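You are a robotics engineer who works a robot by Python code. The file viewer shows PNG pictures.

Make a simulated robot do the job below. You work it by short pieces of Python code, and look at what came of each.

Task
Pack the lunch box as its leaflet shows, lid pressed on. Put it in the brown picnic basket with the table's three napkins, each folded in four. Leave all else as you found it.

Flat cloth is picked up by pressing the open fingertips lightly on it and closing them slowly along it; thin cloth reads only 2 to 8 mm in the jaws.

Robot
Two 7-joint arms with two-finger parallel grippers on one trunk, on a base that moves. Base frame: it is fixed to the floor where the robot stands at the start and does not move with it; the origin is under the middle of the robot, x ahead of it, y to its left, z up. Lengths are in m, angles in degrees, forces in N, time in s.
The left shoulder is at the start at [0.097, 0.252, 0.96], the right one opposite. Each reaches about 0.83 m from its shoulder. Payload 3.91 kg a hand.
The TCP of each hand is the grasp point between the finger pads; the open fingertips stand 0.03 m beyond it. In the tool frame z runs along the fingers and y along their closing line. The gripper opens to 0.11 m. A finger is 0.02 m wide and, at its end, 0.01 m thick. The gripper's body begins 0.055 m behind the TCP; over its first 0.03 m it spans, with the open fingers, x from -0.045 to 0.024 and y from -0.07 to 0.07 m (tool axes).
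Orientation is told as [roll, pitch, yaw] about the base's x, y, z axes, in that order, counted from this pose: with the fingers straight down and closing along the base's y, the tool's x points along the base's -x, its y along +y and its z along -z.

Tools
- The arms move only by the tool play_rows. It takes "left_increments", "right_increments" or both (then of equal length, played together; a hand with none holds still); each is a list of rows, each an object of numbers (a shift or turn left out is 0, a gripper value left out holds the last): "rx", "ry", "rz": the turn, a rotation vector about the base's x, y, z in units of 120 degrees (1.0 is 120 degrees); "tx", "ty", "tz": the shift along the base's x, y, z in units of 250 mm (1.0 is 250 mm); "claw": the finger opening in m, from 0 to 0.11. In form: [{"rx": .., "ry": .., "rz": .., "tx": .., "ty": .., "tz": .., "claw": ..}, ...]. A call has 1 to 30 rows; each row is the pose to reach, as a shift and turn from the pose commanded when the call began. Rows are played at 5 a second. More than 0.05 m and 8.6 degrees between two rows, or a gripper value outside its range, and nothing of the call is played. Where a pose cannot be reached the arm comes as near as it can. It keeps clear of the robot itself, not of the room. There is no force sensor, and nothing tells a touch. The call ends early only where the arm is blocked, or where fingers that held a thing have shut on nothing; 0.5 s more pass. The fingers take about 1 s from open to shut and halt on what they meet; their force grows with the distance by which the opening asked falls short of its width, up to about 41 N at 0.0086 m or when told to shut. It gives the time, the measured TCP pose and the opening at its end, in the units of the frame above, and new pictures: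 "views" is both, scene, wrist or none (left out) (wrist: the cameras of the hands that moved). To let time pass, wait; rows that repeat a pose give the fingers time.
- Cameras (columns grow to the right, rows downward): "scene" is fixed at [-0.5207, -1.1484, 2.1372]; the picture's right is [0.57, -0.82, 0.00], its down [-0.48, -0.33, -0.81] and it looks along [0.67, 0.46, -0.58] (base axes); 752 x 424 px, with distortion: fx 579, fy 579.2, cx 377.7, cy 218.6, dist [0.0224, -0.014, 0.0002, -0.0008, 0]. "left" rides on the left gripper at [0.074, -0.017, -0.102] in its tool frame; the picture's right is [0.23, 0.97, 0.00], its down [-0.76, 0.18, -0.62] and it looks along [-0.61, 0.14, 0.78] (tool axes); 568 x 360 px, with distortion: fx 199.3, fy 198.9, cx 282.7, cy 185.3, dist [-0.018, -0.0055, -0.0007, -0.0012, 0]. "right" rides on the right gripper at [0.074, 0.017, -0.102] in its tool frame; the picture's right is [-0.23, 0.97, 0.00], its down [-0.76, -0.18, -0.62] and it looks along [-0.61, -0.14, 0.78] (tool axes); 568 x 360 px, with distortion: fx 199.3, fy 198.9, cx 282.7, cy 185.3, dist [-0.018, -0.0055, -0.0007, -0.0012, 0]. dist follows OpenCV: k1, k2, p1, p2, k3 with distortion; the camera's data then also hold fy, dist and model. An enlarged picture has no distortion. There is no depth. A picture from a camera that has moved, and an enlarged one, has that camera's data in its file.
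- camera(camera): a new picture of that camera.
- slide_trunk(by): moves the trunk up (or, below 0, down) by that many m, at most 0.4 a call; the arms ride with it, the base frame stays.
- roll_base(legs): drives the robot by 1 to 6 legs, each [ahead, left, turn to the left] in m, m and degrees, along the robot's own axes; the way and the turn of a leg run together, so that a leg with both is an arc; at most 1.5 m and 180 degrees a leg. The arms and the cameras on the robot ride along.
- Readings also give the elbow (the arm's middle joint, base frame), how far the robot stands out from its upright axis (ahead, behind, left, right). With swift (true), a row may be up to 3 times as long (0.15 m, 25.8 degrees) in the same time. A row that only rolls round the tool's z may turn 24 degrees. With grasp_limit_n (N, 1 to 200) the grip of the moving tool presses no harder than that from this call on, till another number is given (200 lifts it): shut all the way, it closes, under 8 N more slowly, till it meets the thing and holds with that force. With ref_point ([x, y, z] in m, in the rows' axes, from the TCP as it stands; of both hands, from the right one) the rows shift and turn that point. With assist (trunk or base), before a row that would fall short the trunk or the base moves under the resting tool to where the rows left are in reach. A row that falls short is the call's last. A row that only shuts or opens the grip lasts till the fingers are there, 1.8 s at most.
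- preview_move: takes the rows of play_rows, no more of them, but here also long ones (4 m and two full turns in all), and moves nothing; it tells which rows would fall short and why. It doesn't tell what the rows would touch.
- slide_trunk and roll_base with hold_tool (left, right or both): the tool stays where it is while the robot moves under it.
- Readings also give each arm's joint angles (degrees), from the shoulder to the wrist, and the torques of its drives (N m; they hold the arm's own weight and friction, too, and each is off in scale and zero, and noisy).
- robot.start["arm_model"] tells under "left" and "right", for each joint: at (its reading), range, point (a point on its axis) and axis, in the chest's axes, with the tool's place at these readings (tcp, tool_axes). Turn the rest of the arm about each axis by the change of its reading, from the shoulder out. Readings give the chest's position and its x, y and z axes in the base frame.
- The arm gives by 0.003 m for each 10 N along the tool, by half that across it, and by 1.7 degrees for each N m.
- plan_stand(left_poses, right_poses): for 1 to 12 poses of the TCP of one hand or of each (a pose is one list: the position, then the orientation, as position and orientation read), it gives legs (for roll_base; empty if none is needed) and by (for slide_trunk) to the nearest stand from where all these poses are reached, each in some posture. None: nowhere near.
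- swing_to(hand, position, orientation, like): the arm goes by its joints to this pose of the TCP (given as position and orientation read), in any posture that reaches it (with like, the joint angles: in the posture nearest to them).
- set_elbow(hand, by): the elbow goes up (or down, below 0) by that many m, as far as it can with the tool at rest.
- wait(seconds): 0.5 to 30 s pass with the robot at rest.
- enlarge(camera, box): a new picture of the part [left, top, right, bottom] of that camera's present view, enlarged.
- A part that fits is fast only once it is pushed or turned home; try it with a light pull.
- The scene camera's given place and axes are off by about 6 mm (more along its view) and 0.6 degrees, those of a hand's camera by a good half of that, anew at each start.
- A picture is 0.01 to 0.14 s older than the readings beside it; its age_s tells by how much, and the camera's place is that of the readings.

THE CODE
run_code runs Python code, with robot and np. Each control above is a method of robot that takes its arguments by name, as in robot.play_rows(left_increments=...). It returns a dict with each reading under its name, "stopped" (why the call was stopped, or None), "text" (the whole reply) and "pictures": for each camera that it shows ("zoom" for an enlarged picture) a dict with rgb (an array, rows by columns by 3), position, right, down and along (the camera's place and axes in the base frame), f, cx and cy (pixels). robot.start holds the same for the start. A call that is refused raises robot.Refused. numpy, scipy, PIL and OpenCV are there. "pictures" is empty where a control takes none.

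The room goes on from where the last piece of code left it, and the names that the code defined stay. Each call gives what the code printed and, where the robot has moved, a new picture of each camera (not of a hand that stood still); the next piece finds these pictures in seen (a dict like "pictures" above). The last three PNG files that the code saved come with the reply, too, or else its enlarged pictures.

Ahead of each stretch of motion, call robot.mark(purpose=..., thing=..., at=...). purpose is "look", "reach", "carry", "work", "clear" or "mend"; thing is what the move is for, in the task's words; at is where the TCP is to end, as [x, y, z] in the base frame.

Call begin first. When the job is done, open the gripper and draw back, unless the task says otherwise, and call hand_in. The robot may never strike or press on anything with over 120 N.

Request:
begin()

```text
The code runs in /workdir/runs/start0.
clock: 0.0
left_position: [0.4571, -0.0334, 0.9891]
left_orientation: [-0.4, -0.2, 0.0]
left_grip_width: 0.1099
left_joint angles: [154.2, 6.9, -83.6, 86.3, 115.7, -100.1, 83.2]
left_joint torques: [17.01, 2.34, 6.87, -2.36, -0.04, -0.07, -0.01]
left_elbow: [0.3949, 0.2629, 1.11]
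right_position: [0.27, -0.4193, 0.9212]
right_orientation: [-0.3, 0.1, -0.2]
right_grip_width: 0.1099
right_joint angles: [75.4, 137.6, -26.1, 138.5, 129.4, -76.7, 17.6]
right_joint torques: [1.07, 8.04, 5.06, -5.06, 0.03, 0.01, 0.18]
right_elbow: [-0.0258, -0.4861, 1.164]
trunk travel left (down, up): [-0.218, 0.296]
robot x, y, heading: [-0.0001, 0.0023, -0.1]
stands out: [0.51, 0.32, 0.32, 0.57]
chest position: [0.0809, 0.0, 0.9716]
chest axes: [[0.7888, 0.0, -0.6147], [0.0, 1.0, 0.0], [0.6147, 0.0, 0.7888]]
at 0 s; pictures: scene, right, left
```

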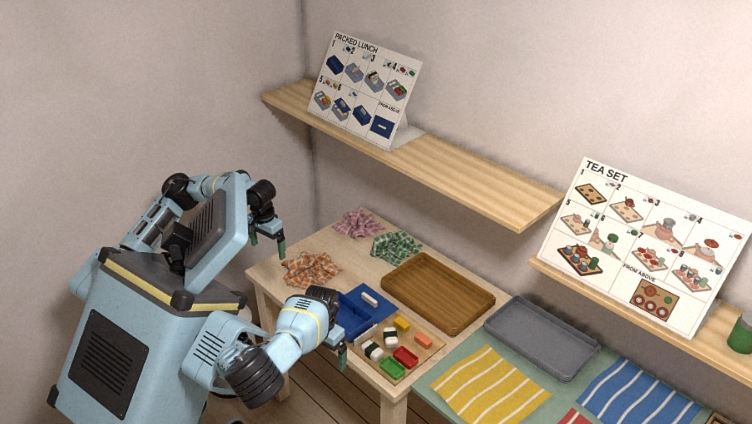

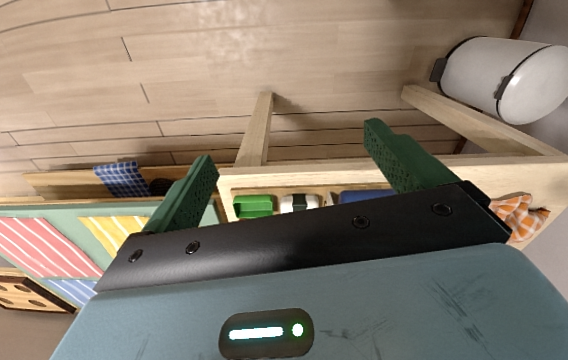

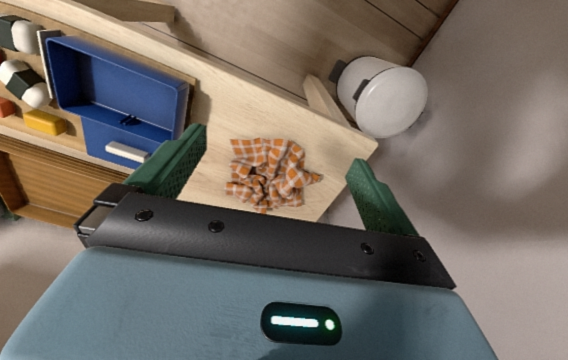

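```python
print(robot.start.keys())
print(robot.start['arm_model'])
r1=robot.enlarge(camera='scene',box=[295,20,435,160])
r2=robot.enlarge(camera='scene',box=[320,270,460,400])
r3=robot.enlarge(camera='scene',box=[240,190,520,350])
for r in (r1,r2,r3):
    p=r['pictures']['zoom']; print({k:(v if k!='rgb' else v.shape) for k,v in p.items()})
print({k:(v if k!='rgb' else v.shape) for k,v in robot.start['pictures']['scene'].items()})
```

```text
dict_keys(['stopped', 'text', 'clock', 'left_position', 'left_orientation', 'left_grip_width', 'left_joint angles', 'left_joint torques', 'left_elbow', 'right_position', 'right_orientation', 'right_grip_width', 'right_joint angles', 'right_joint torques', 'right_elbow', 'trunk travel left (down, up)', 'robot x, y, heading', 'stands out', 'chest position', 'chest axes', 'pictures', 'arm_model'])
{'left': {'at': [154.2, 6.92, -83.56, 86.28, 115.69, -100.09, 83.22], 'range': [[-66.0, 170.0], [-23.0, 147.0], [-147.0, 147.0], [2.0, 144.0], [-164.0, 164.0], [-115.0, 115.0], [-172.0, 172.0]], 'point': [[0.02, 0.182, 0.0], [0.02, 0.252, 0.0], [0.0631, 0.264, 0.0892], [0.1623, 0.2625, 0.3021], [0.1733, 0.1721, 0.3497], [0.169, -0.0319, 0.3944], [0.2029, -0.0323, 0.3512]], 'axis': [[0.0, -1.0, 0.0], [-0.9003, 0.0, 0.4353], [-0.4321, -0.1205, -0.8937], [0.9005, -0.1114, -0.4203], [0.0208, 0.9765, -0.2143], [-0.7818, -0.1177, -0.6123], [-0.6171, 0.0065, 0.7868]], 'slides': [False, False, False, False, False, False, False], 'tcp': [0.2862, -0.0332, 0.2449], 'tool_axes': [[-0.7868, 0.0003, -0.6172], [0.0042, 1.0, -0.0049], [0.6171, -0.0065, -0.7868]]}, 'right': {'at': [75.41, 137.61, -26.14, 138.46, 129.37, -76.69, 17.6], 'range': [[-66.0, 170.0], [-23.0, 147.0], [-147.0, 147.0], [2.0, 144.0], [-164.0, 164.0], [-115.0, 115.0], [-172.0, 172.0]],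 'point': [[0.02, -0.182, 0.0], [0.02, -0.252, 0.0], [-0.0514, -0.3193, 0.0186], [-0.2025, -0.4861, 0.0857], [-0.1191, -0.4785, 0.1453], [0.0638, -0.4181, 0.2262], [0.0976, -0.4184, 0.1828]], 'axis': [[0.0, -1.0, 0.0], [-0.2519, 0.0, -0.9678], [-0.7148, -0.6742, 0.186], [-0.4747, 0.663, 0.5788], [0.8756, 0.2889, 0.3872], [0.2319, -0.9545, 0.1877], [0.614, -0.006, -0.7893]], 'slides': [False, False, False, False, False, False, False], 'tcp': [0.1805, -0.4193, 0.0762], 'tool_axes': [[-0.7893, 0.0043, -0.614], [0.0071, 1.0, -0.0021], [0.614, -0.006, -0.7893]]}}
{'position': array([-0.5207, -1.1484,  2.1372]), 'right': array([ 0.5705, -0.8213,  0.    ]), 'down': array([-0.4782, -0.3322, -0.813 ]), 'along': array([ 0.6677,  0.4638, -0.5822]), 'f': 1745.1, 'cx': 414.1, 'cy': 596.9, 'age_s': 0.03, 'rgb': (421, 752, 3)}
{'position': array([-0.5207, -1.1484,  2.1372]), 'right': array([ 0.5705, -0.8213,  0.    ]), 'down': array([-0.4782, -0.3322, -0.813 ]), 'along': array([ 0.6677,  0.4638, -0.5822]), 'f': 1880.5, 'cx': 335.8, 'cy': -167.0, 'age_s': 0.03, 'rgb': (421, 752, 3)}
{'position': array([-0.5207, -1.1484,  2.1372]), 'right': array([ 0.5705, -0.8213,  0.    ]), 'down': array([-0.4782, -0.3322, -0.813 ]), 'along': array([ 0.6677,  0.4638, -0.5822]), 'f': 1524.7, 'cx': 369.7, 'cy': 75.1, 'age_s': 0.03, 'rgb': (421, 752, 3)}
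{'position': array([-0.5207, -1.1484,  2.1372]), 'right': array([ 0.5705, -0.8213,  0.    ]), 'down': array([-0.4782, -0.3322, -0.813 ]), 'along': array([ 0.6677,  0.4638, -0.5822]), 'f': 579.0, 'cx': 377.7, 'cy': 218.6, 'fy': 579.2, 'dist': array([ 0.0224, -0.014 ,  0.0002, -0.0008,  0.    ]), 'model': 'radial', 'age_s': 0.03, 'rgb': (424, 752, 3)}
at 0 s; pictures: 002_zoom.png, 003_zoom.png, 004_zoom.png
```

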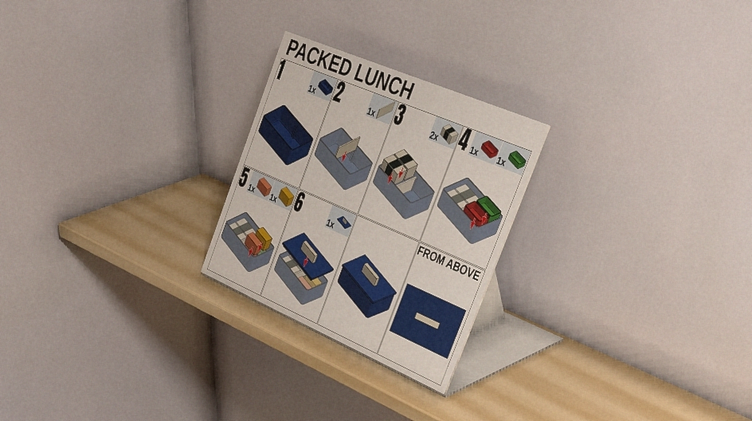

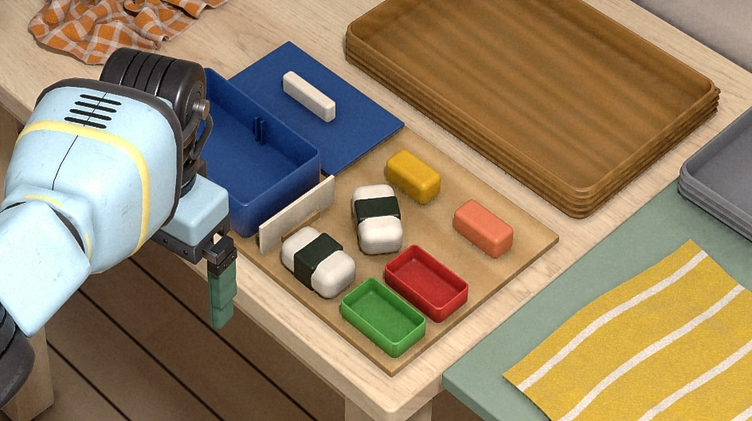

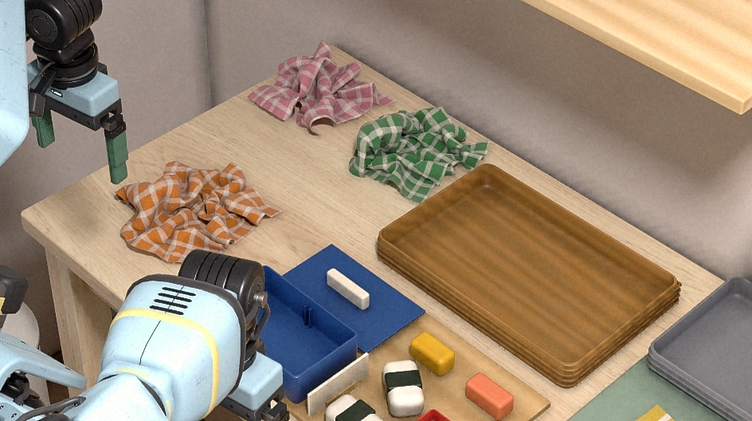

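```python
from PIL import Image
import cv2
def zoom(cam,box):
    return robot.enlarge(camera=cam,box=box)['pictures']['zoom']
a=zoom('scene',[320,40,400,85+10])
b=zoom('scene',[360,55,430,105])
c=zoom('scene',[305,75,385,125])
print(a['f'],b['f'])
```

```text
4438.0 4889.1
at 0 s; pictures: 005_zoom.png, 006_zoom.png, 007_zoom.png
```

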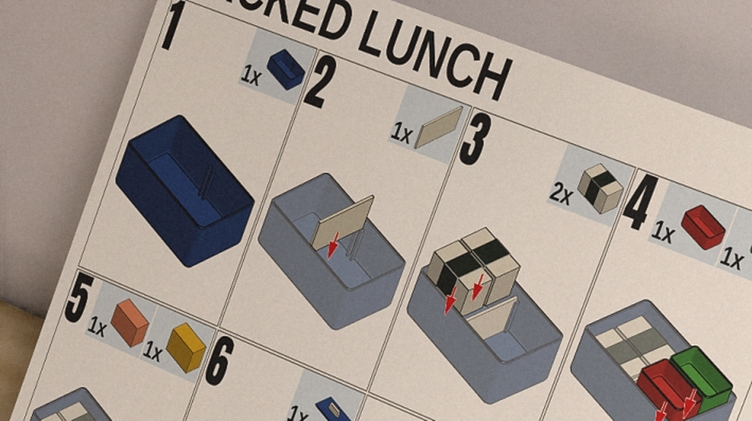

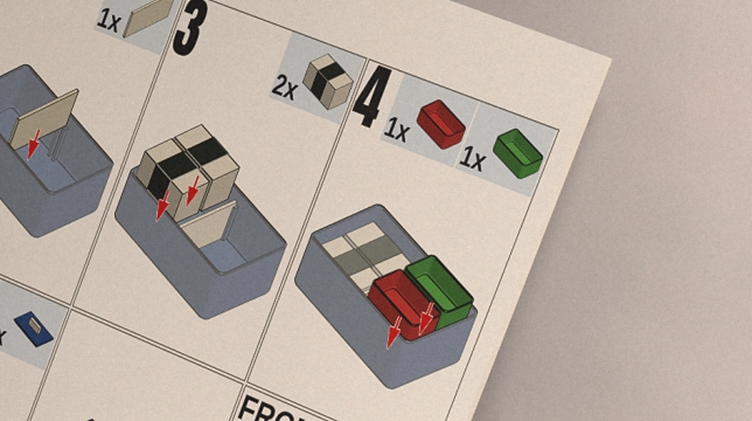

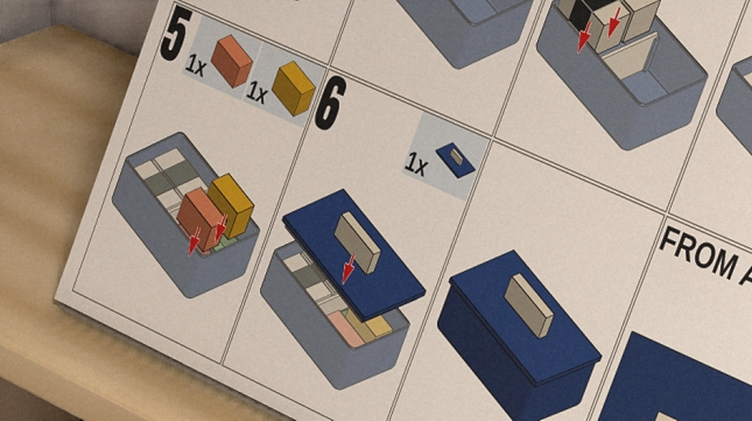

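```python
a=zoom('scene',[310,80,355,120])
b=zoom('left',[0,0,220,200])
c=zoom('left',[200,110,350,230])
print(a['f'],b['f'])
```

```text
6098.8 303.0
at 0 s; pictures: 008_zoom.png, 009_zoom.png, 010_zoom.png
```

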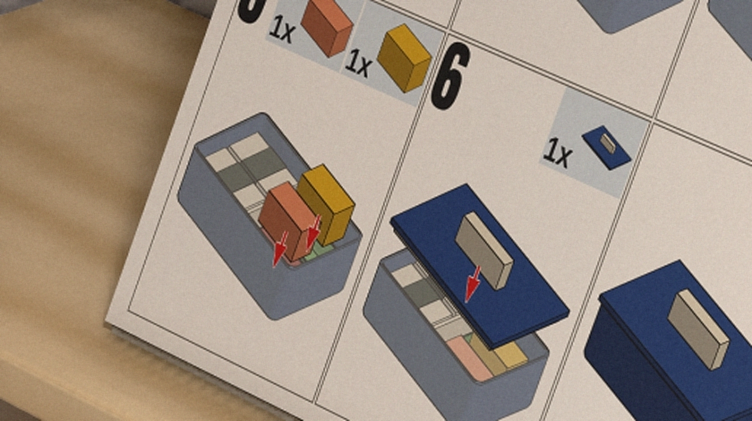

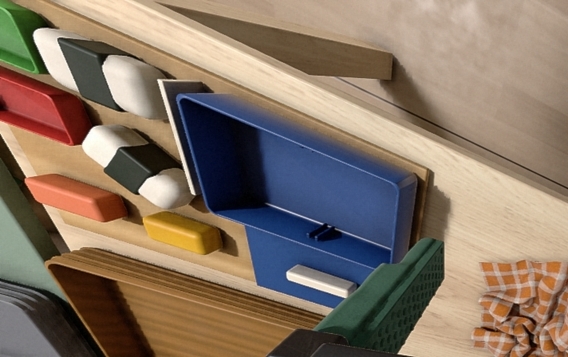

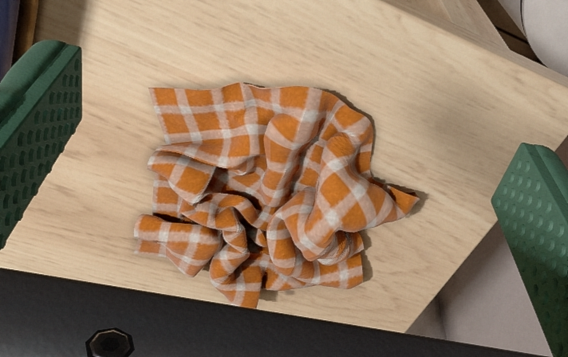

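```python
import numpy as np, cv2
from PIL import Image, ImageDraw
from scipy.spatial.transform import Rotation as R
np.set_printoptions(precision=4,suppress=True,linewidth=160)
def zoom(cam,box):
    return robot.enlarge(camera=cam,box=[int(b) for b in box])['pictures']['zoom']
def ray(p,u,v):
    fx=p['f']; fy=p.get('fy',fx)
    if 'dist' in p and p['dist'] is not None:
        K=np.array([[fx,0,p['cx']],[0,fy,p['cy']],[0,0,1.]])
        x,y=cv2.undistortPointsIter(np.array([[[u,v]]],float),K,np.array(p['dist'],float),None,None,(cv2.TERM_CRITERIA_COUNT|cv2.TERM_CRITERIA_EPS,100,1e-9))[0,0]
    else:
        x=(u-p['cx'])/fx; y=(v-p['cy'])/fy
    d=np.array(p['along'])+x*np.array(p['right'])+y*np.array(p['down'])
    return np.array(p['position'],float),d/np.linalg.norm(d)
def onz(p,u,v,z):
    o,d=ray(p,u,v); return o+d*(z-o[2])/d[2]
def proj(p,P):
    P=np.atleast_2d(P)-np.array(p['position'])
    z=P@np.array(p['along']); x=P@np.array(p['right'])/z; y=P@np.array(p['down'])/z
    if 'dist' in p and p['dist'] is not None:
        k1,k2,p1,p2,k3=p['dist']; r2=x*x+y*y; s=1+k1*r2+k2*r2**2+k3*r2**3
        x,y=x*s+2*p1*x*y+p2*(r2+2*x*x), y*s+p1*(r2+2*y*y)+2*p2*x*y
    return np.stack([p['f']*x+p['cx'],p.get('fy',p['f'])*y+p['cy']],-1)
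def tri(*obs):
    A=np.zeros((3,3));b=np.zeros(3);rs=[]
    for p,u,v in obs:
        o,d=ray(p,u,v); M=np.eye(3)-np.outer(d,d); A+=M;b+=M@o; rs.append((o,M))
    X=np.linalg.solve(A,b)
    return X,[float(np.linalg.norm(M@(X-o))) for o,M in rs]
def ortho(p,x0,x1,y0,y1,z,res=0.001,grid=0.05,name=None):
    # picture up = +x, picture left = +y
    xs=np.arange(x1,x0,-res); ys=np.arange(y1,y0,-res)
    X,Y=np.meshgrid(xs,ys,indexing='ij')
    P=np.stack([X.ravel(),Y.ravel(),np.full(X.size,z)],-1)
    uv=proj(p,P).astype(np.float32)
    uv[(P-np.array(p['position']))@np.array(p['along'])<=0.01]=-10
    uv=uv.reshape(X.shape+(2,))
    im=cv2.remap(np.ascontiguousarray(p['rgb']).astype(np.uint8),uv[...,0],uv[...,1],cv2.INTER_CUBIC)
    raw=im.copy()
    if grid:
        ov=im.copy()
        for gx in np.arange(np.ceil(x0/grid)*grid,x1,grid):
            r=int(round((x1-gx)/res)); cv2.line(ov,(0,r),(im.shape[1],r),(0,255,255),1)
        for gy in np.arange(np.ceil(y0/grid)*grid,y1,grid):
            c=int(round((y1-gy)/res)); cv2.line(ov,(c,0),(c,im.shape[0]),(0,255,255),1)
        im=cv2.addWeighted(ov,0.35,im,0.65,0)
        for gx in np.arange(np.ceil(x0/grid)*grid,x1,grid):
            r=int(round((x1-gx)/res)); cv2.putText(im,'%.2f'%gx,(2,r-2),0,0.4,(0,0,0),2);cv2.putText(im,'%.2f'%gx,(2,r-2),0,0.4,(255,255,255),1)
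        for gy in np.arange(np.ceil(y0/grid)*grid,y1,grid):
            c=int(round((y1-gy)/res)); cv2.putText(im,'%.2f'%gy,(c+2,12),0,0.4,(0,0,0),2);cv2.putText(im,'%.2f'%gy,(c+2,12),0,0.4,(255,255,255),1)
    if name: Image.fromarray(im).save(name)
    return im if grid else raw
S0=robot.start['pictures']
zs1=zoom('scene',[235,240,365,313])
zl1=zoom('left',[200,90,400,230])
zr1=zoom('right',[200,130,400,250])
```

```text
at 0 s; pictures: 011_zoom.png, 012_zoom.png, 013_zoom.png
```

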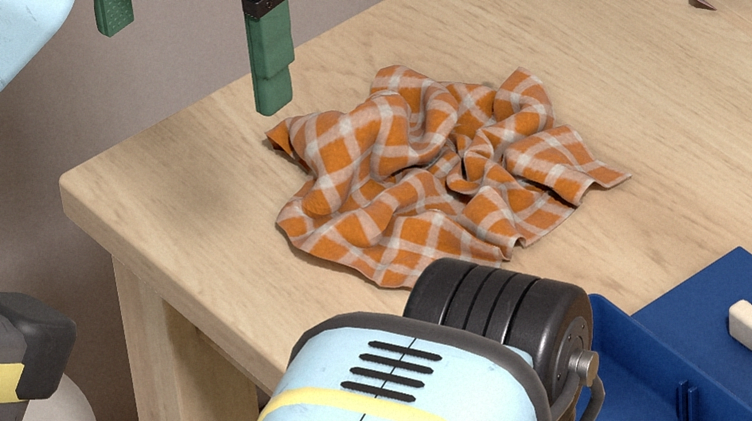

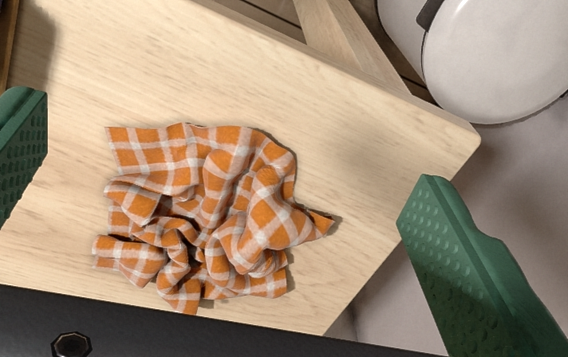

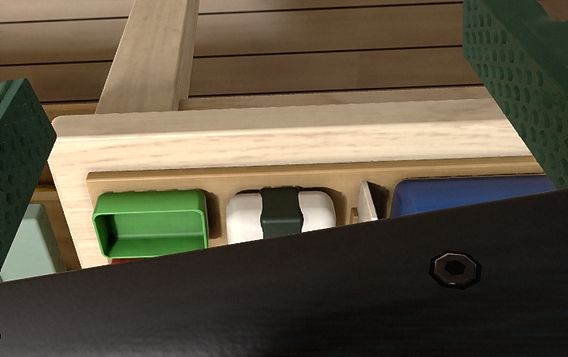

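```python
print(tri((zs1,60,180),(zl1,480,138)))
print(tri((zs1,267,133),(zl1,335,218)))
print(tri((zs1,632,175),(zl1,92,267)))
zs2=r2['pictures']['zoom']; zs3=r3['pictures']['zoom']
print('board corner',tri((zs2,393,373),(zr1,87,179)))
print('table corner',tri((zs2,393,415),(zr1,52,137)))
print('green cup rim',tri((zs2,393,349),(zr1,93,213)))
print('green cup rim2',tri((zs2,340,305),(zr1,205,208)))
```

```text
(array([0.5009, 0.1414, 0.7783]), [0.002918685935050517, 0.0029186859350506097])
(array([0.6064, 0.0744, 0.7657]), [0.011029537838798082, 0.011029537838798188])
(array([ 0.7411, -0.1183,  0.7281]), [0.009592349731519553, 0.00959234973151944])
board corner (array([ 0.4177, -0.558 ,  0.7317]), [0.004458331720895794, 0.004458331720895711])
table corner (array([ 0.3899, -0.5761,  0.7148]), [0.004640376952838655, 0.004640376952838775])
green cup rim (array([ 0.4268, -0.5526,  0.7549]), [0.0026503737800148914, 0.0026503737800148064])
green cup rim2 (array([ 0.4456, -0.481 ,  0.7481]), [0.0029340054616246477, 0.0029340054616244777])
at 0 s; pictures: none, as the robot has not moved
```

```python
R0=np.array([[-1,0,0],[0,1,0],[0,0,-1.]]).T
def rotm(ori): return R.from_euler('xyz',ori,degrees=True).as_matrix()@R0
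def ori_of(M): return R.from_matrix(M@R0.T).as_euler('xyz',degrees=True)
def finger_pts(st,h):
    M=rotm(st[h+'_orientation']); P=np.array(st[h+'_position']); w=st[h+'_grip_width']/2
    out=[]
    for s in (-1,1):
        out.append([P+M@np.array([a,s*b,0.03]) for a,b in [(-.01,w),(.01,w),(.01,w+.01),(-.01,w+.01)]])
    return np.array(out)
def draw(p,polys,name,col=(255,0,0),closed=True,scale=1):
    im=np.ascontiguousarray(p['rgb']).astype(np.uint8).copy()
    if scale!=1: im=cv2.resize(im,None,fx=scale,fy=scale,interpolation=cv2.INTER_CUBIC)
    for pl in polys:
        uv=(proj(p,np.array(pl))+0.5)*scale-0.5
        if len(uv)==1: cv2.circle(im,tuple(int(round(a)) for a in uv[0]),3,col,1)
        else: cv2.polylines(im,[np.round(uv*16).astype(np.int32)],closed,col,1,cv2.LINE_AA,4)
    Image.fromarray(im).save(name)
zf1=zoom('scene',[240,220,310,265]); zf2=zoom('scene',[310,340,380,385])
draw(zf1,finger_pts(robot.start,'left'),'a.png'); draw(zf2,finger_pts(robot.start,'right'),'b.png')
print(proj(zf1,finger_pts(robot.start,'left').reshape(-1,3)));print(proj(zf2,finger_pts(robot.start,'right').reshape(-1,3)))
draw(S0['left'],finger_pts(robot.start,'left'),'c.png',scale=2)
```

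```text
[[430.6645 379.2034]
 [390.1225 410.6772]
 [412.1721 421.5024]
 [452.6575 389.8696]
 [196.1431 265.4642]
 [155.0476 295.2672]
 [134.2961 285.0793]
 [175.436  255.4216]]
[[347.4509 266.1473]
 [304.7068 311.2192]
 [332.1522 327.0816]
 [374.7907 281.7398]
 [ 57.3951 100.7213]
 [ 13.6165 142.9798]
 [-11.9479 128.2046]
 [ 31.9141  86.1888]]
at 0 s; pictures: a.png, b.png, c.png
```

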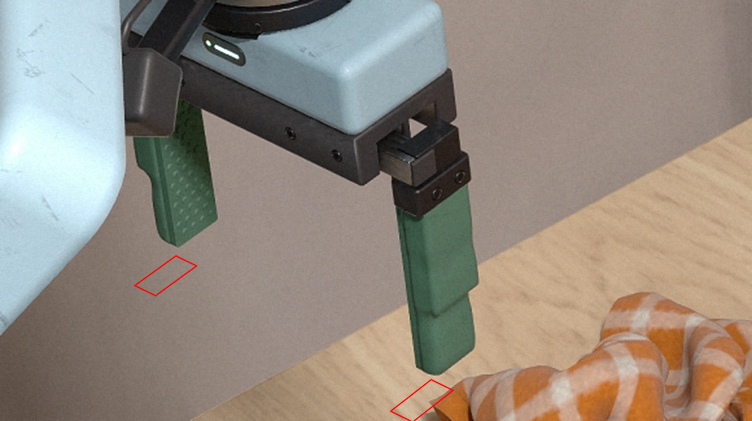

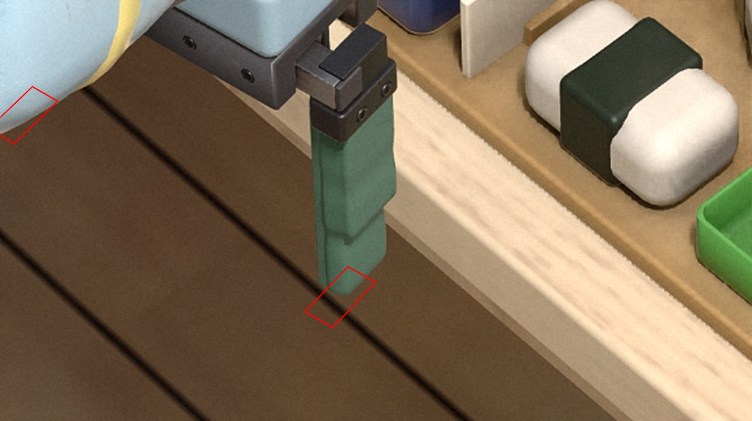

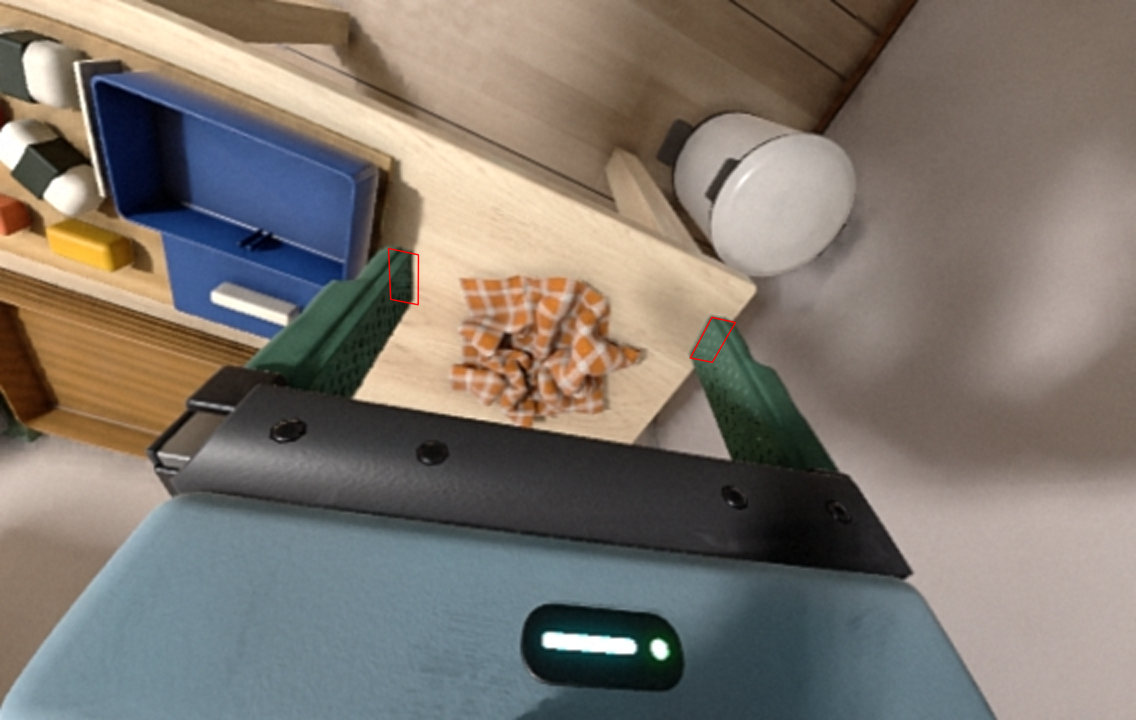

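```python
from scipy.optimize import least_squares
CAL={'scene':np.zeros(6),'left':np.zeros(6),'right':np.zeros(6)}
def fix(p,cam,cal=None):
    c=CAL[cam] if cal is None else cal
    q=dict(p); 
    raw=p.get('raw') or {k:np.array(p[k],float) for k in ('position','right','down','along')}
    q['raw']=raw; q['cam']=cam
    A=np.stack([raw['right'],raw['down'],raw['along']],1)
    U,_,Vt=np.linalg.svd(A); A=U@Vt
    B=A@R.from_rotvec(c[:3]).as_matrix()
    q['right'],q['down'],q['along']=B[:,0],B[:,1],B[:,2]
    q['position']=raw['position']+A@c[3:]
    return q
FL=finger_pts(robot.start,'left');FR=finger_pts(robot.start,'right')
known=[(zf1,FL[0][1],(415,368),'L'),(zf1,FL[0][2],(436,378),'L'),(zf1,FL[0][3],(476,347),'L'),(zf1,FL[1][0],(217,218),'L'),(zf1,FL[1][1],(177,247),'L'),
       (zf2,FR[0][1],(319,282),'R'),(zf2,FR[0][2],(345,297),'R'),(zf2,FR[0][3],(387,254),'R')]
pairs=[[(zs1,'scene',267,133),(zl1,'left',335,218)],[(zs1,'scene',632,175),(zl1,'left',92,267)],
       [(zs2,'scene',393,373),(zr1,'right',87,179)]]
def res(x):
    cal={'scene':x[:6],'left':x[6:12],'right':x[12:18]}; off={'L':x[18:21],'R':x[21:24]}
    r=list(x[:3]/np.radians(.5))+list(x[3:6]/np.array([.005,.005,.009]))
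    for k in (6,12): r+=list(x[k:k+3]/np.radians(.3))+list(x[k+3:k+6]/.003)
    r+=list(x[18:24]/.0025)
    for p,P,uv,h in known:
        r+=list((proj(fix(p,'scene',cal['scene']),P+off[h])[0]-uv)/4)
    for pr in pairs:
        X,e=tri(*[(fix(p,c,cal[c]),u,v) for p,c,u,v in pr]); r.append(sum(e)/0.003)
    return np.array(r)
s=least_squares(res,np.zeros(24)+1e-5); x=s.x
print(np.degrees(x[:3]),x[3:6],x[18:],s.cost)
CAL['scene']=x[:6]
for pr in pairs: print(tri(*[(fix(p,c),u,v) for p,c,u,v in pr]))
print(tri((fix(zs1,'scene'),60,180),(zl1,480,138)))
def Z(cam,box): return fix(zoom(cam,box),cam)
big=Z('scene',[230,190,530,410])
im=ortho(big,0.3,1.15,-0.75,0.3,0.73,res=0.001,name='a.png')
```

```text
[-0.3741 -0.2751 -0.5081] [-0.0007 -0.0003  0.0059] [ 0.0002  0.0002  0.0008 -0.0012 -0.0002 -0.0009] 2.8630029538895956
(array([0.6107, 0.084 , 0.7441]), [0.0023340701408035795, 0.002334070140803579])
(array([ 0.732 , -0.118 ,  0.7256]), [0.0012862454651620188, 0.0012862454651616593])
(array([ 0.4132, -0.558 ,  0.7293]), [0.0006890388394215025, 0.0006890388394214547])
(array([0.52  , 0.1787, 0.7227]), [0.00015331187997510675, 0.00015331187997504286])
at 0 s; pictures: a.png
```

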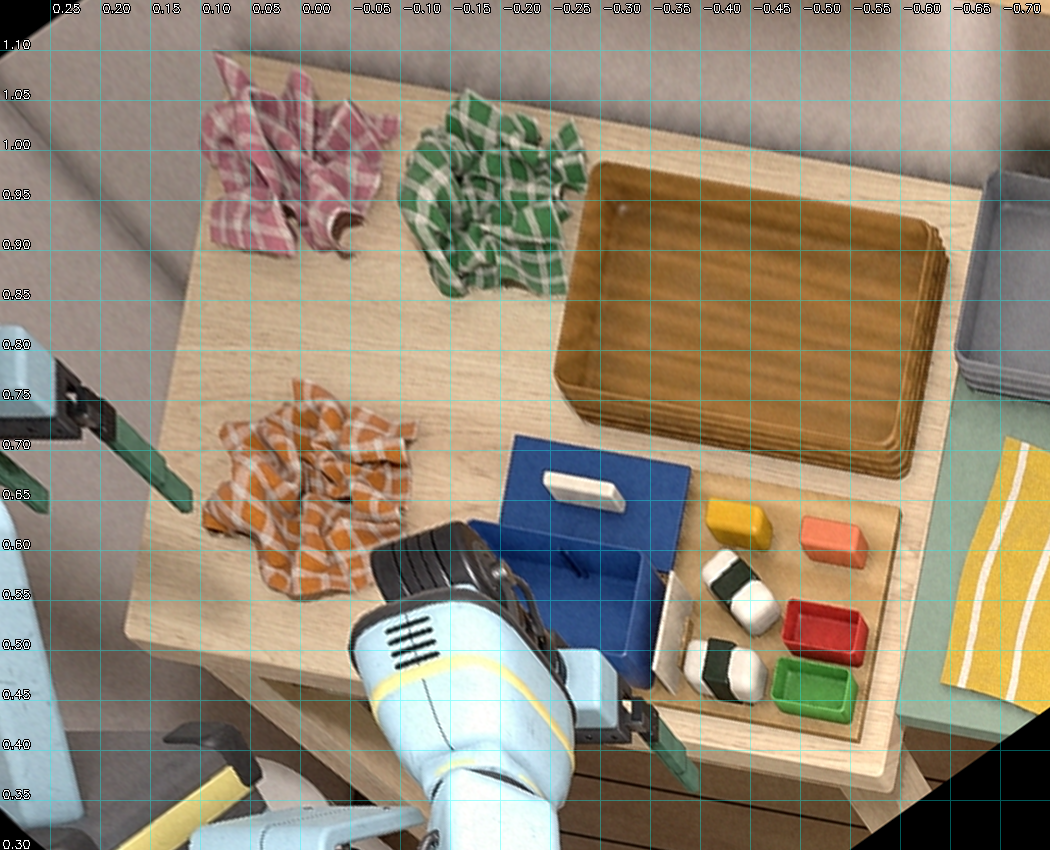

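```python
sc=fix(S0['scene'],'scene'); L0=S0['left']; Rr0=S0['right']
TZ=0.725
c1=onz(fix(zs1,'scene'),60,180,TZ); c2=onz(fix(zs2,'scene'),393,415,TZ); c3=onz(fix(zs3,'scene'),328,42,TZ); c4=onz(fix(zs3,'scene'),724,277,TZ)
print(c1,c2,c3,c4)
print(np.degrees(np.arctan2(*(c1-c2)[[0,1]])),np.degrees(np.arctan2(*(c3-c1)[[1,0]])),np.degrees(np.arctan2(*(c3-c4)[[0,1]])),np.degrees(np.arctan2(*(c4-c2)[[1,0]])))
print('left wall floor',onz(L0,455,0,0),onz(L0,410,65,0))
print('right cam wall floor',onz(Rr0,527,0,0),onz(Rr0,516,35,0))
th=np.radians(-10); U=np.array([np.cos(th),np.sin(th),0]); V=np.array([-np.sin(th),np.cos(th),0])
for c in (c1,c2,c3,c4): print(c@U,c@V)
print('wall v',onz(L0,455,0,0)@V,onz(L0,410,65,0)@V)
def onplane(p,u,v,n,d):
    o,r=ray(p,u,v); return o+r*(d-o@n)/(r@n)
wv=onz(L0,410,65,0)@V
for uv in [(303,5),(315,220)]:
    P=onplane(sc,*uv,V,wv); print('corner',P,P@U)
for wu in (1.08,1.12,1.16):
    P=onplane(sc,563,195,U,wu); print(wu,P,[ (onz(sc,*uv,P[2])@U,onz(sc,*uv,P[2])@V) for uv in [(262,95),(520,227),(303,80),(563,195)]])
a=Z('scene',[250,60,350,120]);b=Z('scene',[480,170,600,280])
```

```text
[0.5182 0.1767 0.725 ] [ 0.3771 -0.582   0.725 ] [1.1053 0.0792 0.725 ] [ 0.9717 -0.6766  0.725 ]
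10.533347992778413 -9.424504836447241 10.023216472813656 -9.039061510638629
left wall floor [0.1149 0.6124 0.    ] [0.3763 0.5667 0.    ]
right cam wall floor [0.2916 0.5755 0.    ] [0.4178 0.5669 0.    ]
0.4796433866732822 0.26396154923181425
0.47246017005726976 -0.5076849428685759
1.0747860030436867 0.2699395325804479
1.074474998175541 -0.4975872799779769
wall v 0.6230926431142326 0.6234070117376321
corner [1.1997 0.4215 1.4803] 1.1083043185047268
corner [1.1808 0.4248 0.4594] 1.0890712243755916
1.08 [ 0.9606 -0.7718  1.1901] [(np.float64(0.8618561381738439), np.float64(0.604518274975845)), (np.float64(0.8567105656362229), np.float64(-0.5946728200496162)), (np.float64(1.0705348492157125), np.float64(0.6100714066265598)), (np.float64(1.0800000000000005), np.float64(-0.5932993181811874))]
1.12 [ 1.0031 -0.7611  1.163 ] [(np.float64(0.8955800016406642), np.float64(0.6569334579222202)), (np.float64(0.8902863877347592), np.float64(-0.5767591214849133)), (np.float64(1.1102625308560201), np.float64(0.6626463566740345)), (np.float64(1.1199999999999999), np.float64(-0.5753461031011781))]
1.16 [ 1.0456 -0.7504  1.1358] [(np.float64(0.9293038651074848), np.float64(0.7093486408685964)), (np.float64(0.9238622098332959), np.float64(-0.5588454229202098)), (np.float64(1.1499902124963288), np.float64(0.7152213067215102)), (np.float64(1.1599999999999997), np.float64(-0.5573928880211684))]
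at 0 s; pictures: 017_zoom.png, 018_zoom.png
```

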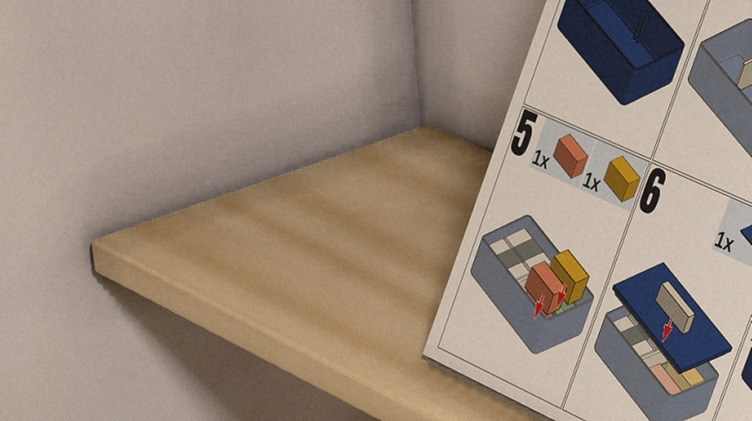

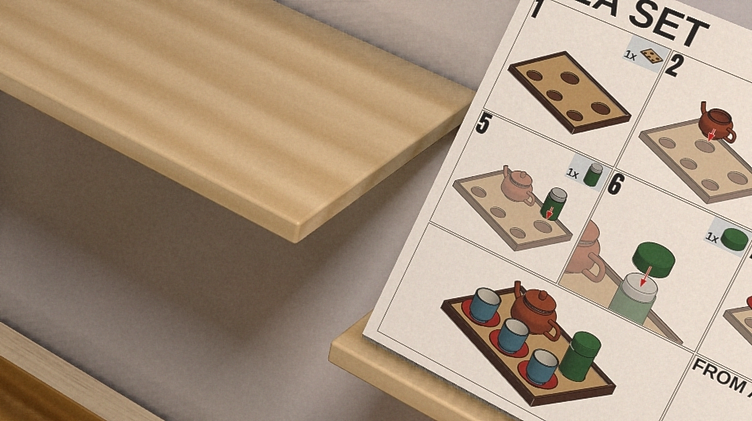

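```python
from scipy.spatial.transform import Slerp
def W(u,v,z): return U*u+V*v+np.array([0,0,z])
def UV(P): P=np.array(P); return np.stack([P@U,P@V,P[...,2]],-1)
def YAW(yaw,pitch=0,roll=0):
    # yaw counted from the table's axes
    return R.from_euler('z',yaw-10,degrees=True).as_matrix()@R.from_euler('xy',[roll,pitch],degrees=True).as_matrix()@R0
ST=robot.start
CMD={h:[np.array(ST[h+'_position'],float),rotm([0,0,0]),0.11] for h in ('left','right')}
def status(r=None):
    r=r or ST
    for h in ('left','right'):
        print(h,'uvz',UV(r[h+'_position']),'ori',r[h+'_orientation'],'w',r[h+'_grip_width'],'err mm',np.round((UV(r[h+'_position'])-UV(CMD[h][0]))*1000,1),'q',r[h+'_joint angles'],'elb',UV(r[h+'_elbow']))
    print('t',r['clock'],'stopped',r['stopped'],'base',r['robot x, y, heading'],'chest',r['chest position'])
def sync(h):
    CMD[h][0]=np.array(ST[h+'_position'],float); CMD[h][1]=rotm(ST[h+'_orientation'])
def plan(paths,v=0.2,blend=0.35,wmax=38,ease=True):
    # paths: {hand:[(pos,M,claw),...]} equal length; v scalar or per segment
    n=len(next(iter(paths.values()))); vs=[v]*n if np.isscalar(v) else list(v)
    K={}
    for h,wps in paths.items():
        k=[tuple(CMD[h])]
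        for w in wps:
            w=tuple(w)+(None,)*(3-len(w))
            k.append(tuple(k[-1][i] if w[i] is None else (np.array(w[i],float) if i<2 else float(w[i])) for i in range(3)))
        K[h]=k
    T=[]
    for i in range(n):
        t=1e-3
        for k in K.values():
            t=max(t,np.linalg.norm(k[i+1][0]-k[i][0])/vs[i],np.degrees(R.from_matrix(k[i+1][1]@k[i][1].T).magnitude())/wmax,abs(k[i+1][2]-k[i][2])/0.1)
        T.append(t)
    tk=np.concatenate([[0],np.cumsum(T)])
    def lin(k,t):
        i=min(max(np.searchsorted(tk,t,side='right')-1,0),n-1); s=np.clip((t-tk[i])/T[i],0,1)
        return mix(k[i],k[i+1],s)
    def mix(a,b,s):
        return (a[0]+(b[0]-a[0])*s, R.from_rotvec(R.from_matrix(b[1]@a[1].T).as_rotvec()*s).as_matrix()@a[1], a[2]+(b[2]-a[2])*s)
    def at(k,t):
        for i in range(1,n):
            b=blend*min(T[i-1],T[i])
            if b>0 and abs(t-tk[i])<b:
                s=(t-tk[i]+b)/(2*b); A=lin(k,tk[i]-b); C=lin(k,tk[i]+b)
                return mix(mix(A,k[i],s),mix(k[i],C,s),s)
        return lin(k,t)
    tot=tk[-1]
    if ease and tot>0.3:
        m=int(np.ceil(tot/0.2+1-1e-6)); w=np.ones(m); w[0]=w[-1]=0.5
    else:
        m=max(1,int(np.ceil(tot/0.2-1e-6))); w=np.ones(m)
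    ts=np.cumsum(w)/w.sum()*tot
    return {h:[at(k,t) for t in ts] for h,k in K.items()}
def to_rows(h,poses,claw=True):
    rows=[]
    for P,M,c in poses:
        d=(P-CMD[h][0])/0.25; rv=np.degrees(R.from_matrix(M@CMD[h][1].T).as_rotvec())/120
        row=dict(tx=float(d[0]),ty=float(d[1]),tz=float(d[2]),rx=float(rv[0]),ry=float(rv[1]),rz=float(rv[2]))
        if claw and any(abs(q[2]-CMD[h][2])>1e-6 for q in poses): row['claw']=float(np.clip(c,0,0.11))
        rows.append(row)
    return rows
def play(poses,quiet=False,**kw):
    global ST
    n=len(next(iter(poses.values()))); nch=int(np.ceil(n/30)); sz=int(np.ceil(n/nch))
    for a in range(0,n,sz):
        args={h+'_increments':to_rows(h,p[a:a+sz]) for h,p in poses.items()}
        r=robot.play_rows(**args,**kw); ST=r
        for h,p in poses.items(): CMD[h]=list(p[a:a+sz][-1])
        bad=r['stopped'] or any(np.linalg.norm(np.array(r[h+'_position'])-CMD[h][0])>0.02 for h in poses)
        if bad:
            print('!!',r['text']); status(); raise RuntimeError('move stopped')
    if not quiet: status()
    return r
def mv(L=None,Rt=None,v=0.2,blend=0.35,wmax=38,ease=True,**kw):
    paths={h:p for h,p in (('left',L),('right',Rt)) if p}
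    return play(plan(paths,v,blend,wmax,ease),**kw)
def pv(L=None,Rt=None):
    args={}
    for h,p in (('left',L),('right',Rt)):
        if p:
            k=[tuple(CMD[h])]
            for w in p:
                w=tuple(w)+(None,)*(3-len(w)); k.append(tuple(k[-1][i] if w[i] is None else w[i] for i in range(3)))
            args[h+'_increments']=to_rows(h,k[1:],False)
    r=robot.preview_move(**args); print(r['text']); return r
def grip(h,w,**kw):
    hs=[h] if isinstance(h,str) else h
    return play({k:[(CMD[k][0],CMD[k][1],w)] for k in hs},**kw)
def mark(purpose,thing,at): robot.mark(purpose=purpose,thing=thing,at=[float(a) for a in at])
zd=Z('scene',[335,300,405,360]); zl=Z('left',[20,15,110,120]); zr=Z('right',[300,170,370,215])
```

```text
at 0 s; pictures: 019_zoom.png, 020_zoom.png, 021_zoom.png
```

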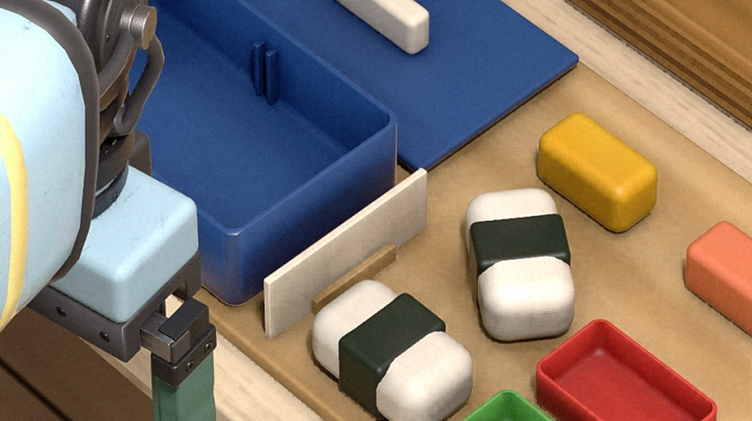

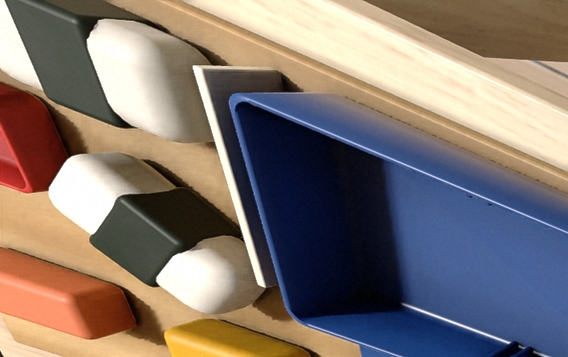

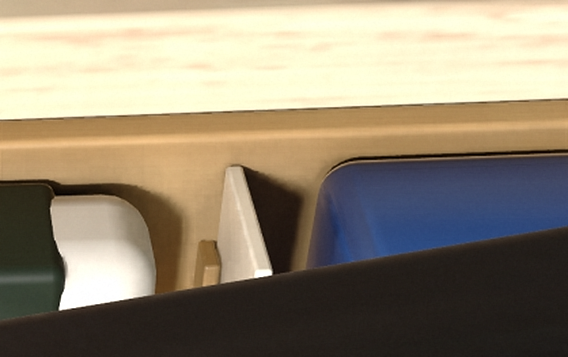

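```python
def T(*obs):
    X,e=tri(*obs); return UV(X),np.round(np.array(e)*1000,1)
print('div top near',T((zd,267,279),(zl,199,67),(zr,263,271)), T((zl,199,67),(zr,263,271)))
print('div top far',T((zd,424,171),(zl,263,285)))
print('div bot near',T((zd,271,337),(zl,277,71),(zr,234,166)))
print('box rim near right',T((zd,235,230),(zl,233,96)))
print('box rim far right',T((zd,395,115),(zl,293,318)))
```

```text
div top near (array([ 0.5117, -0.2902,  0.7694]), array([1.6, 2.3, 1.3])) (array([ 0.5104, -0.2894,  0.7703]), array([1.5, 1.5]))
div top far (array([ 0.6081, -0.2926,  0.7675]), array([1.4, 1.4]))
div bot near (array([ 0.5126, -0.2907,  0.7322]), array([1.7, 1.8, 1.7]))
box rim near right (array([ 0.5128, -0.2686,  0.7816]), array([2., 2.]))
box rim far right (array([ 0.6121, -0.2691,  0.7826]), array([2.1, 2.1]))
at 0 s; pictures: none, as the robot has not moved
```

```python
mark('reach','divider of the lunch box',W(0.56,-0.291,0.78))
r=mv(Rt=[(W(0.56,-0.291,0.875),YAW(0),0.014)],v=0.22)
def mosaic(cam,box,nx,ny):
    out=[]
    l,t,rr,b=box
    for j in range(ny):
        for i in range(nx):
            out.append(Z(cam,[l+(rr-l)*i/nx,t+(b-t)*j/ny,l+(rr-l)*(i+1)/nx,t+(b-t)*(j+1)/ny]))
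    return out
A1=Z('right',[270,90,450,220]); A2=Z('right',[130,100,310,230])
```

```text
left uvz [0.4559 0.0467 0.9892] ori [-0.4, -0.2, 0.0] w 0.1099 err mm [-0.   0.2  0.1] q [154.3, 6.9, -83.5, 86.2, 115.8, -100.2, 83.2] elb [0.3437 0.3266 1.1099]
right uvz [ 0.5601 -0.2909  0.8752] ori [-0.3, -0.1, -10.4] w 0.0139 err mm [0.1 0.1 0.2] q [12.6, 134.9, 17.2, 104.9, 126.8, -68.0, 35.0] elb [ 0.3064 -0.4354  1.1641]
t 1.9 stopped None base [-0.0001, 0.0023, -0.1] chest [0.0812, -0.0001, 0.9707]
at 2 s; pictures: scene, right, 023_zoom.png, 024_zoom.png
```

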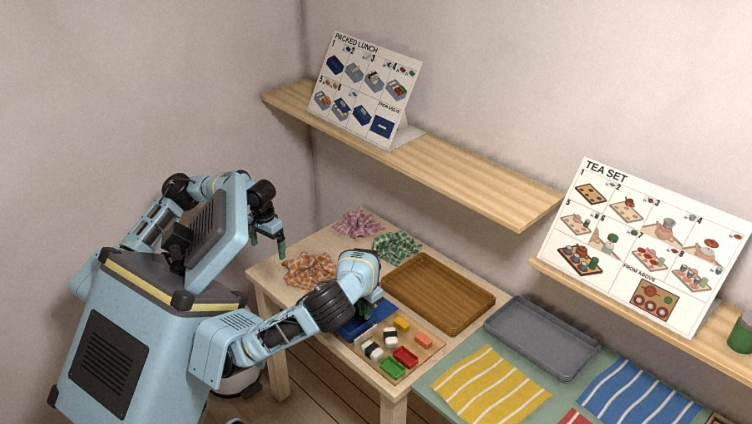

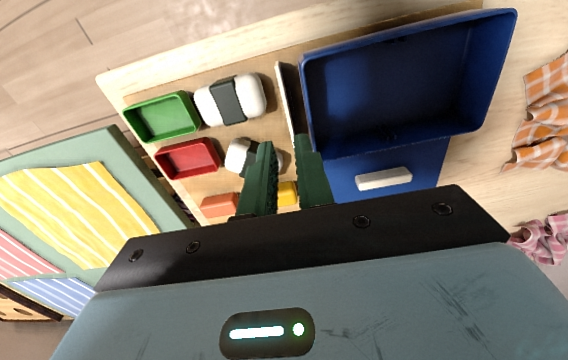

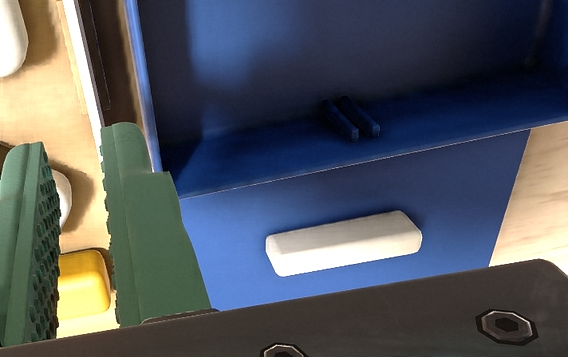

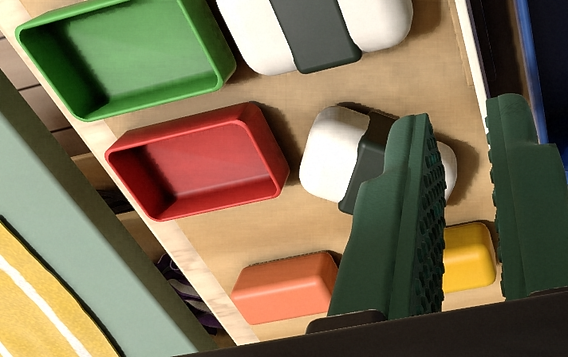

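```python
def tiles(cam,box,tw=142):
    l,t,rr,b=box; Wd,Hd=(752,424) if cam=='scene' else (568,360)
    l=max(0,l);t=max(0,t);rr=min(Wd,rr);b=min(Hd,b)
    thh=tw*Hd/Wd
    nx=max(1,int(np.ceil((rr-l)/tw))); ny=max(1,int(np.ceil((b-t)/thh)))
    return mosaic(cam,[l,t,rr,b],nx,ny)
def shoot(cam,u0,u1,v0,v1,z=0.74,tw=142):
    p=fix(robot.camera(camera=cam)['pictures'][cam],cam)
    g=np.array([W(a,b,z) for a in np.linspace(u0,u1,7) for b in np.linspace(v0,v1,7)])
    d=g-p['position']; ok=(d@p['along'])/np.linalg.norm(d,axis=1)>0.45
    uv=proj(p,g[ok]); lo=uv.min(0)-5; hi=uv.max(0)+5
    return [p]+tiles(cam,[lo[0],lo[1],hi[0],hi[1]],tw)
def sample(ts,P,shape):
    im=np.zeros(shape+(3,),np.uint8); best=np.full(shape,-1.0)
    for p in ts:
        p=fix(p,p['cam'])
        uv=proj(p,P).astype(np.float32); d=P-p['position']
        uv[(d@p['along'])/np.linalg.norm(d,axis=1)<=0.4]=-10
        uv=uv.reshape(shape+(2,)); H,Wd=p['rgb'].shape[:2]
        sc_=np.minimum(np.minimum(uv[...,0],Wd-1-uv[...,0]),np.minimum(uv[...,1],H-1-uv[...,1]))
        if 'dist' in p: sc_=np.where(sc_>0,0.001,-1)
        a=cv2.remap(np.ascontiguousarray(p['rgb']).astype(np.uint8),uv[...,0],uv[...,1],cv2.INTER_CUBIC,borderMode=cv2.BORDER_REPLICATE)
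        m=(sc_>best)&(sc_>0); im[m]=a[m]; best[m]=sc_[m]
    return im
def top(ts,u0,u1,v0,v1,z,res=0.0005,grid=0.02,name='a.png',gamma=1.0,polys=(),alpha=0.25):
    us=u1-res*np.arange(int(round((u1-u0)/res))); vs=v1-res*np.arange(int(round((v1-v0)/res)))
    A,B=np.meshgrid(us,vs,indexing='ij')
    P=A.reshape(-1,1)*U+B.reshape(-1,1)*V+np.array([0,0,z])
    im=sample(ts,P,A.shape); raw=im.copy()
    if gamma!=1: im=(255*(im/255.)**gamma).astype(np.uint8)
    if grid:
        ov=im.copy(); gu=np.arange(np.ceil(u0/grid-1e-6)*grid,u1+1e-9,grid); gv=np.arange(np.ceil(v0/grid-1e-6)*grid,v1+1e-9,grid)
        for g in gu: rr=int(round((u1-g)/res)); cv2.line(ov,(0,rr),(im.shape[1],rr),(0,255,255),1)
        for g in gv: c=int(round((v1-g)/res)); cv2.line(ov,(c,0),(c,im.shape[0]),(0,255,255),1)
        im=cv2.addWeighted(ov,alpha,im,1-alpha,0)
        for g in gu:
            rr=int(round((u1-g)/res))
            for col,t in (((0,0,0),3),((255,255,255),1)): cv2.putText(im,'%.2f'%g,(2,rr-2),0,0.38,col,t)
        for g in gv:
            c=int(round((v1-g)/res))
            for col,t in (((0,0,0),3),((255,255,255),1)): cv2.putText(im,'%.2f'%g,(c+2,12),0,0.38,col,t)
    for pl in polys:
        q=np.array([[(v1-b)/res,(u1-a)/res] for a,b in np.array(pl)[:,:2]])
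        if len(q)==1: cv2.circle(im,tuple(int(round(a)) for a in q[0]),4,(255,0,0),1)
        else: cv2.polylines(im,[np.round(q*16).astype(np.int32)],True,(255,0,0),1,cv2.LINE_AA,4)
    if name: Image.fromarray(im).save(name)
    return raw
B1=shoot('right',0.49,0.74,-0.48,-0.07,0.78,tw=115)
top(B1,0.49,0.64,-0.31,-0.07,0.782,res=0.0002,grid=0.01,name='a.png',gamma=0.55,alpha=0.12)
top(B1,0.49,0.74,-0.49,-0.27,0.757,res=0.00025,grid=0.01,name='b.png',alpha=0.12);
```

```text
at 2 s; pictures: a.png, b.png
```

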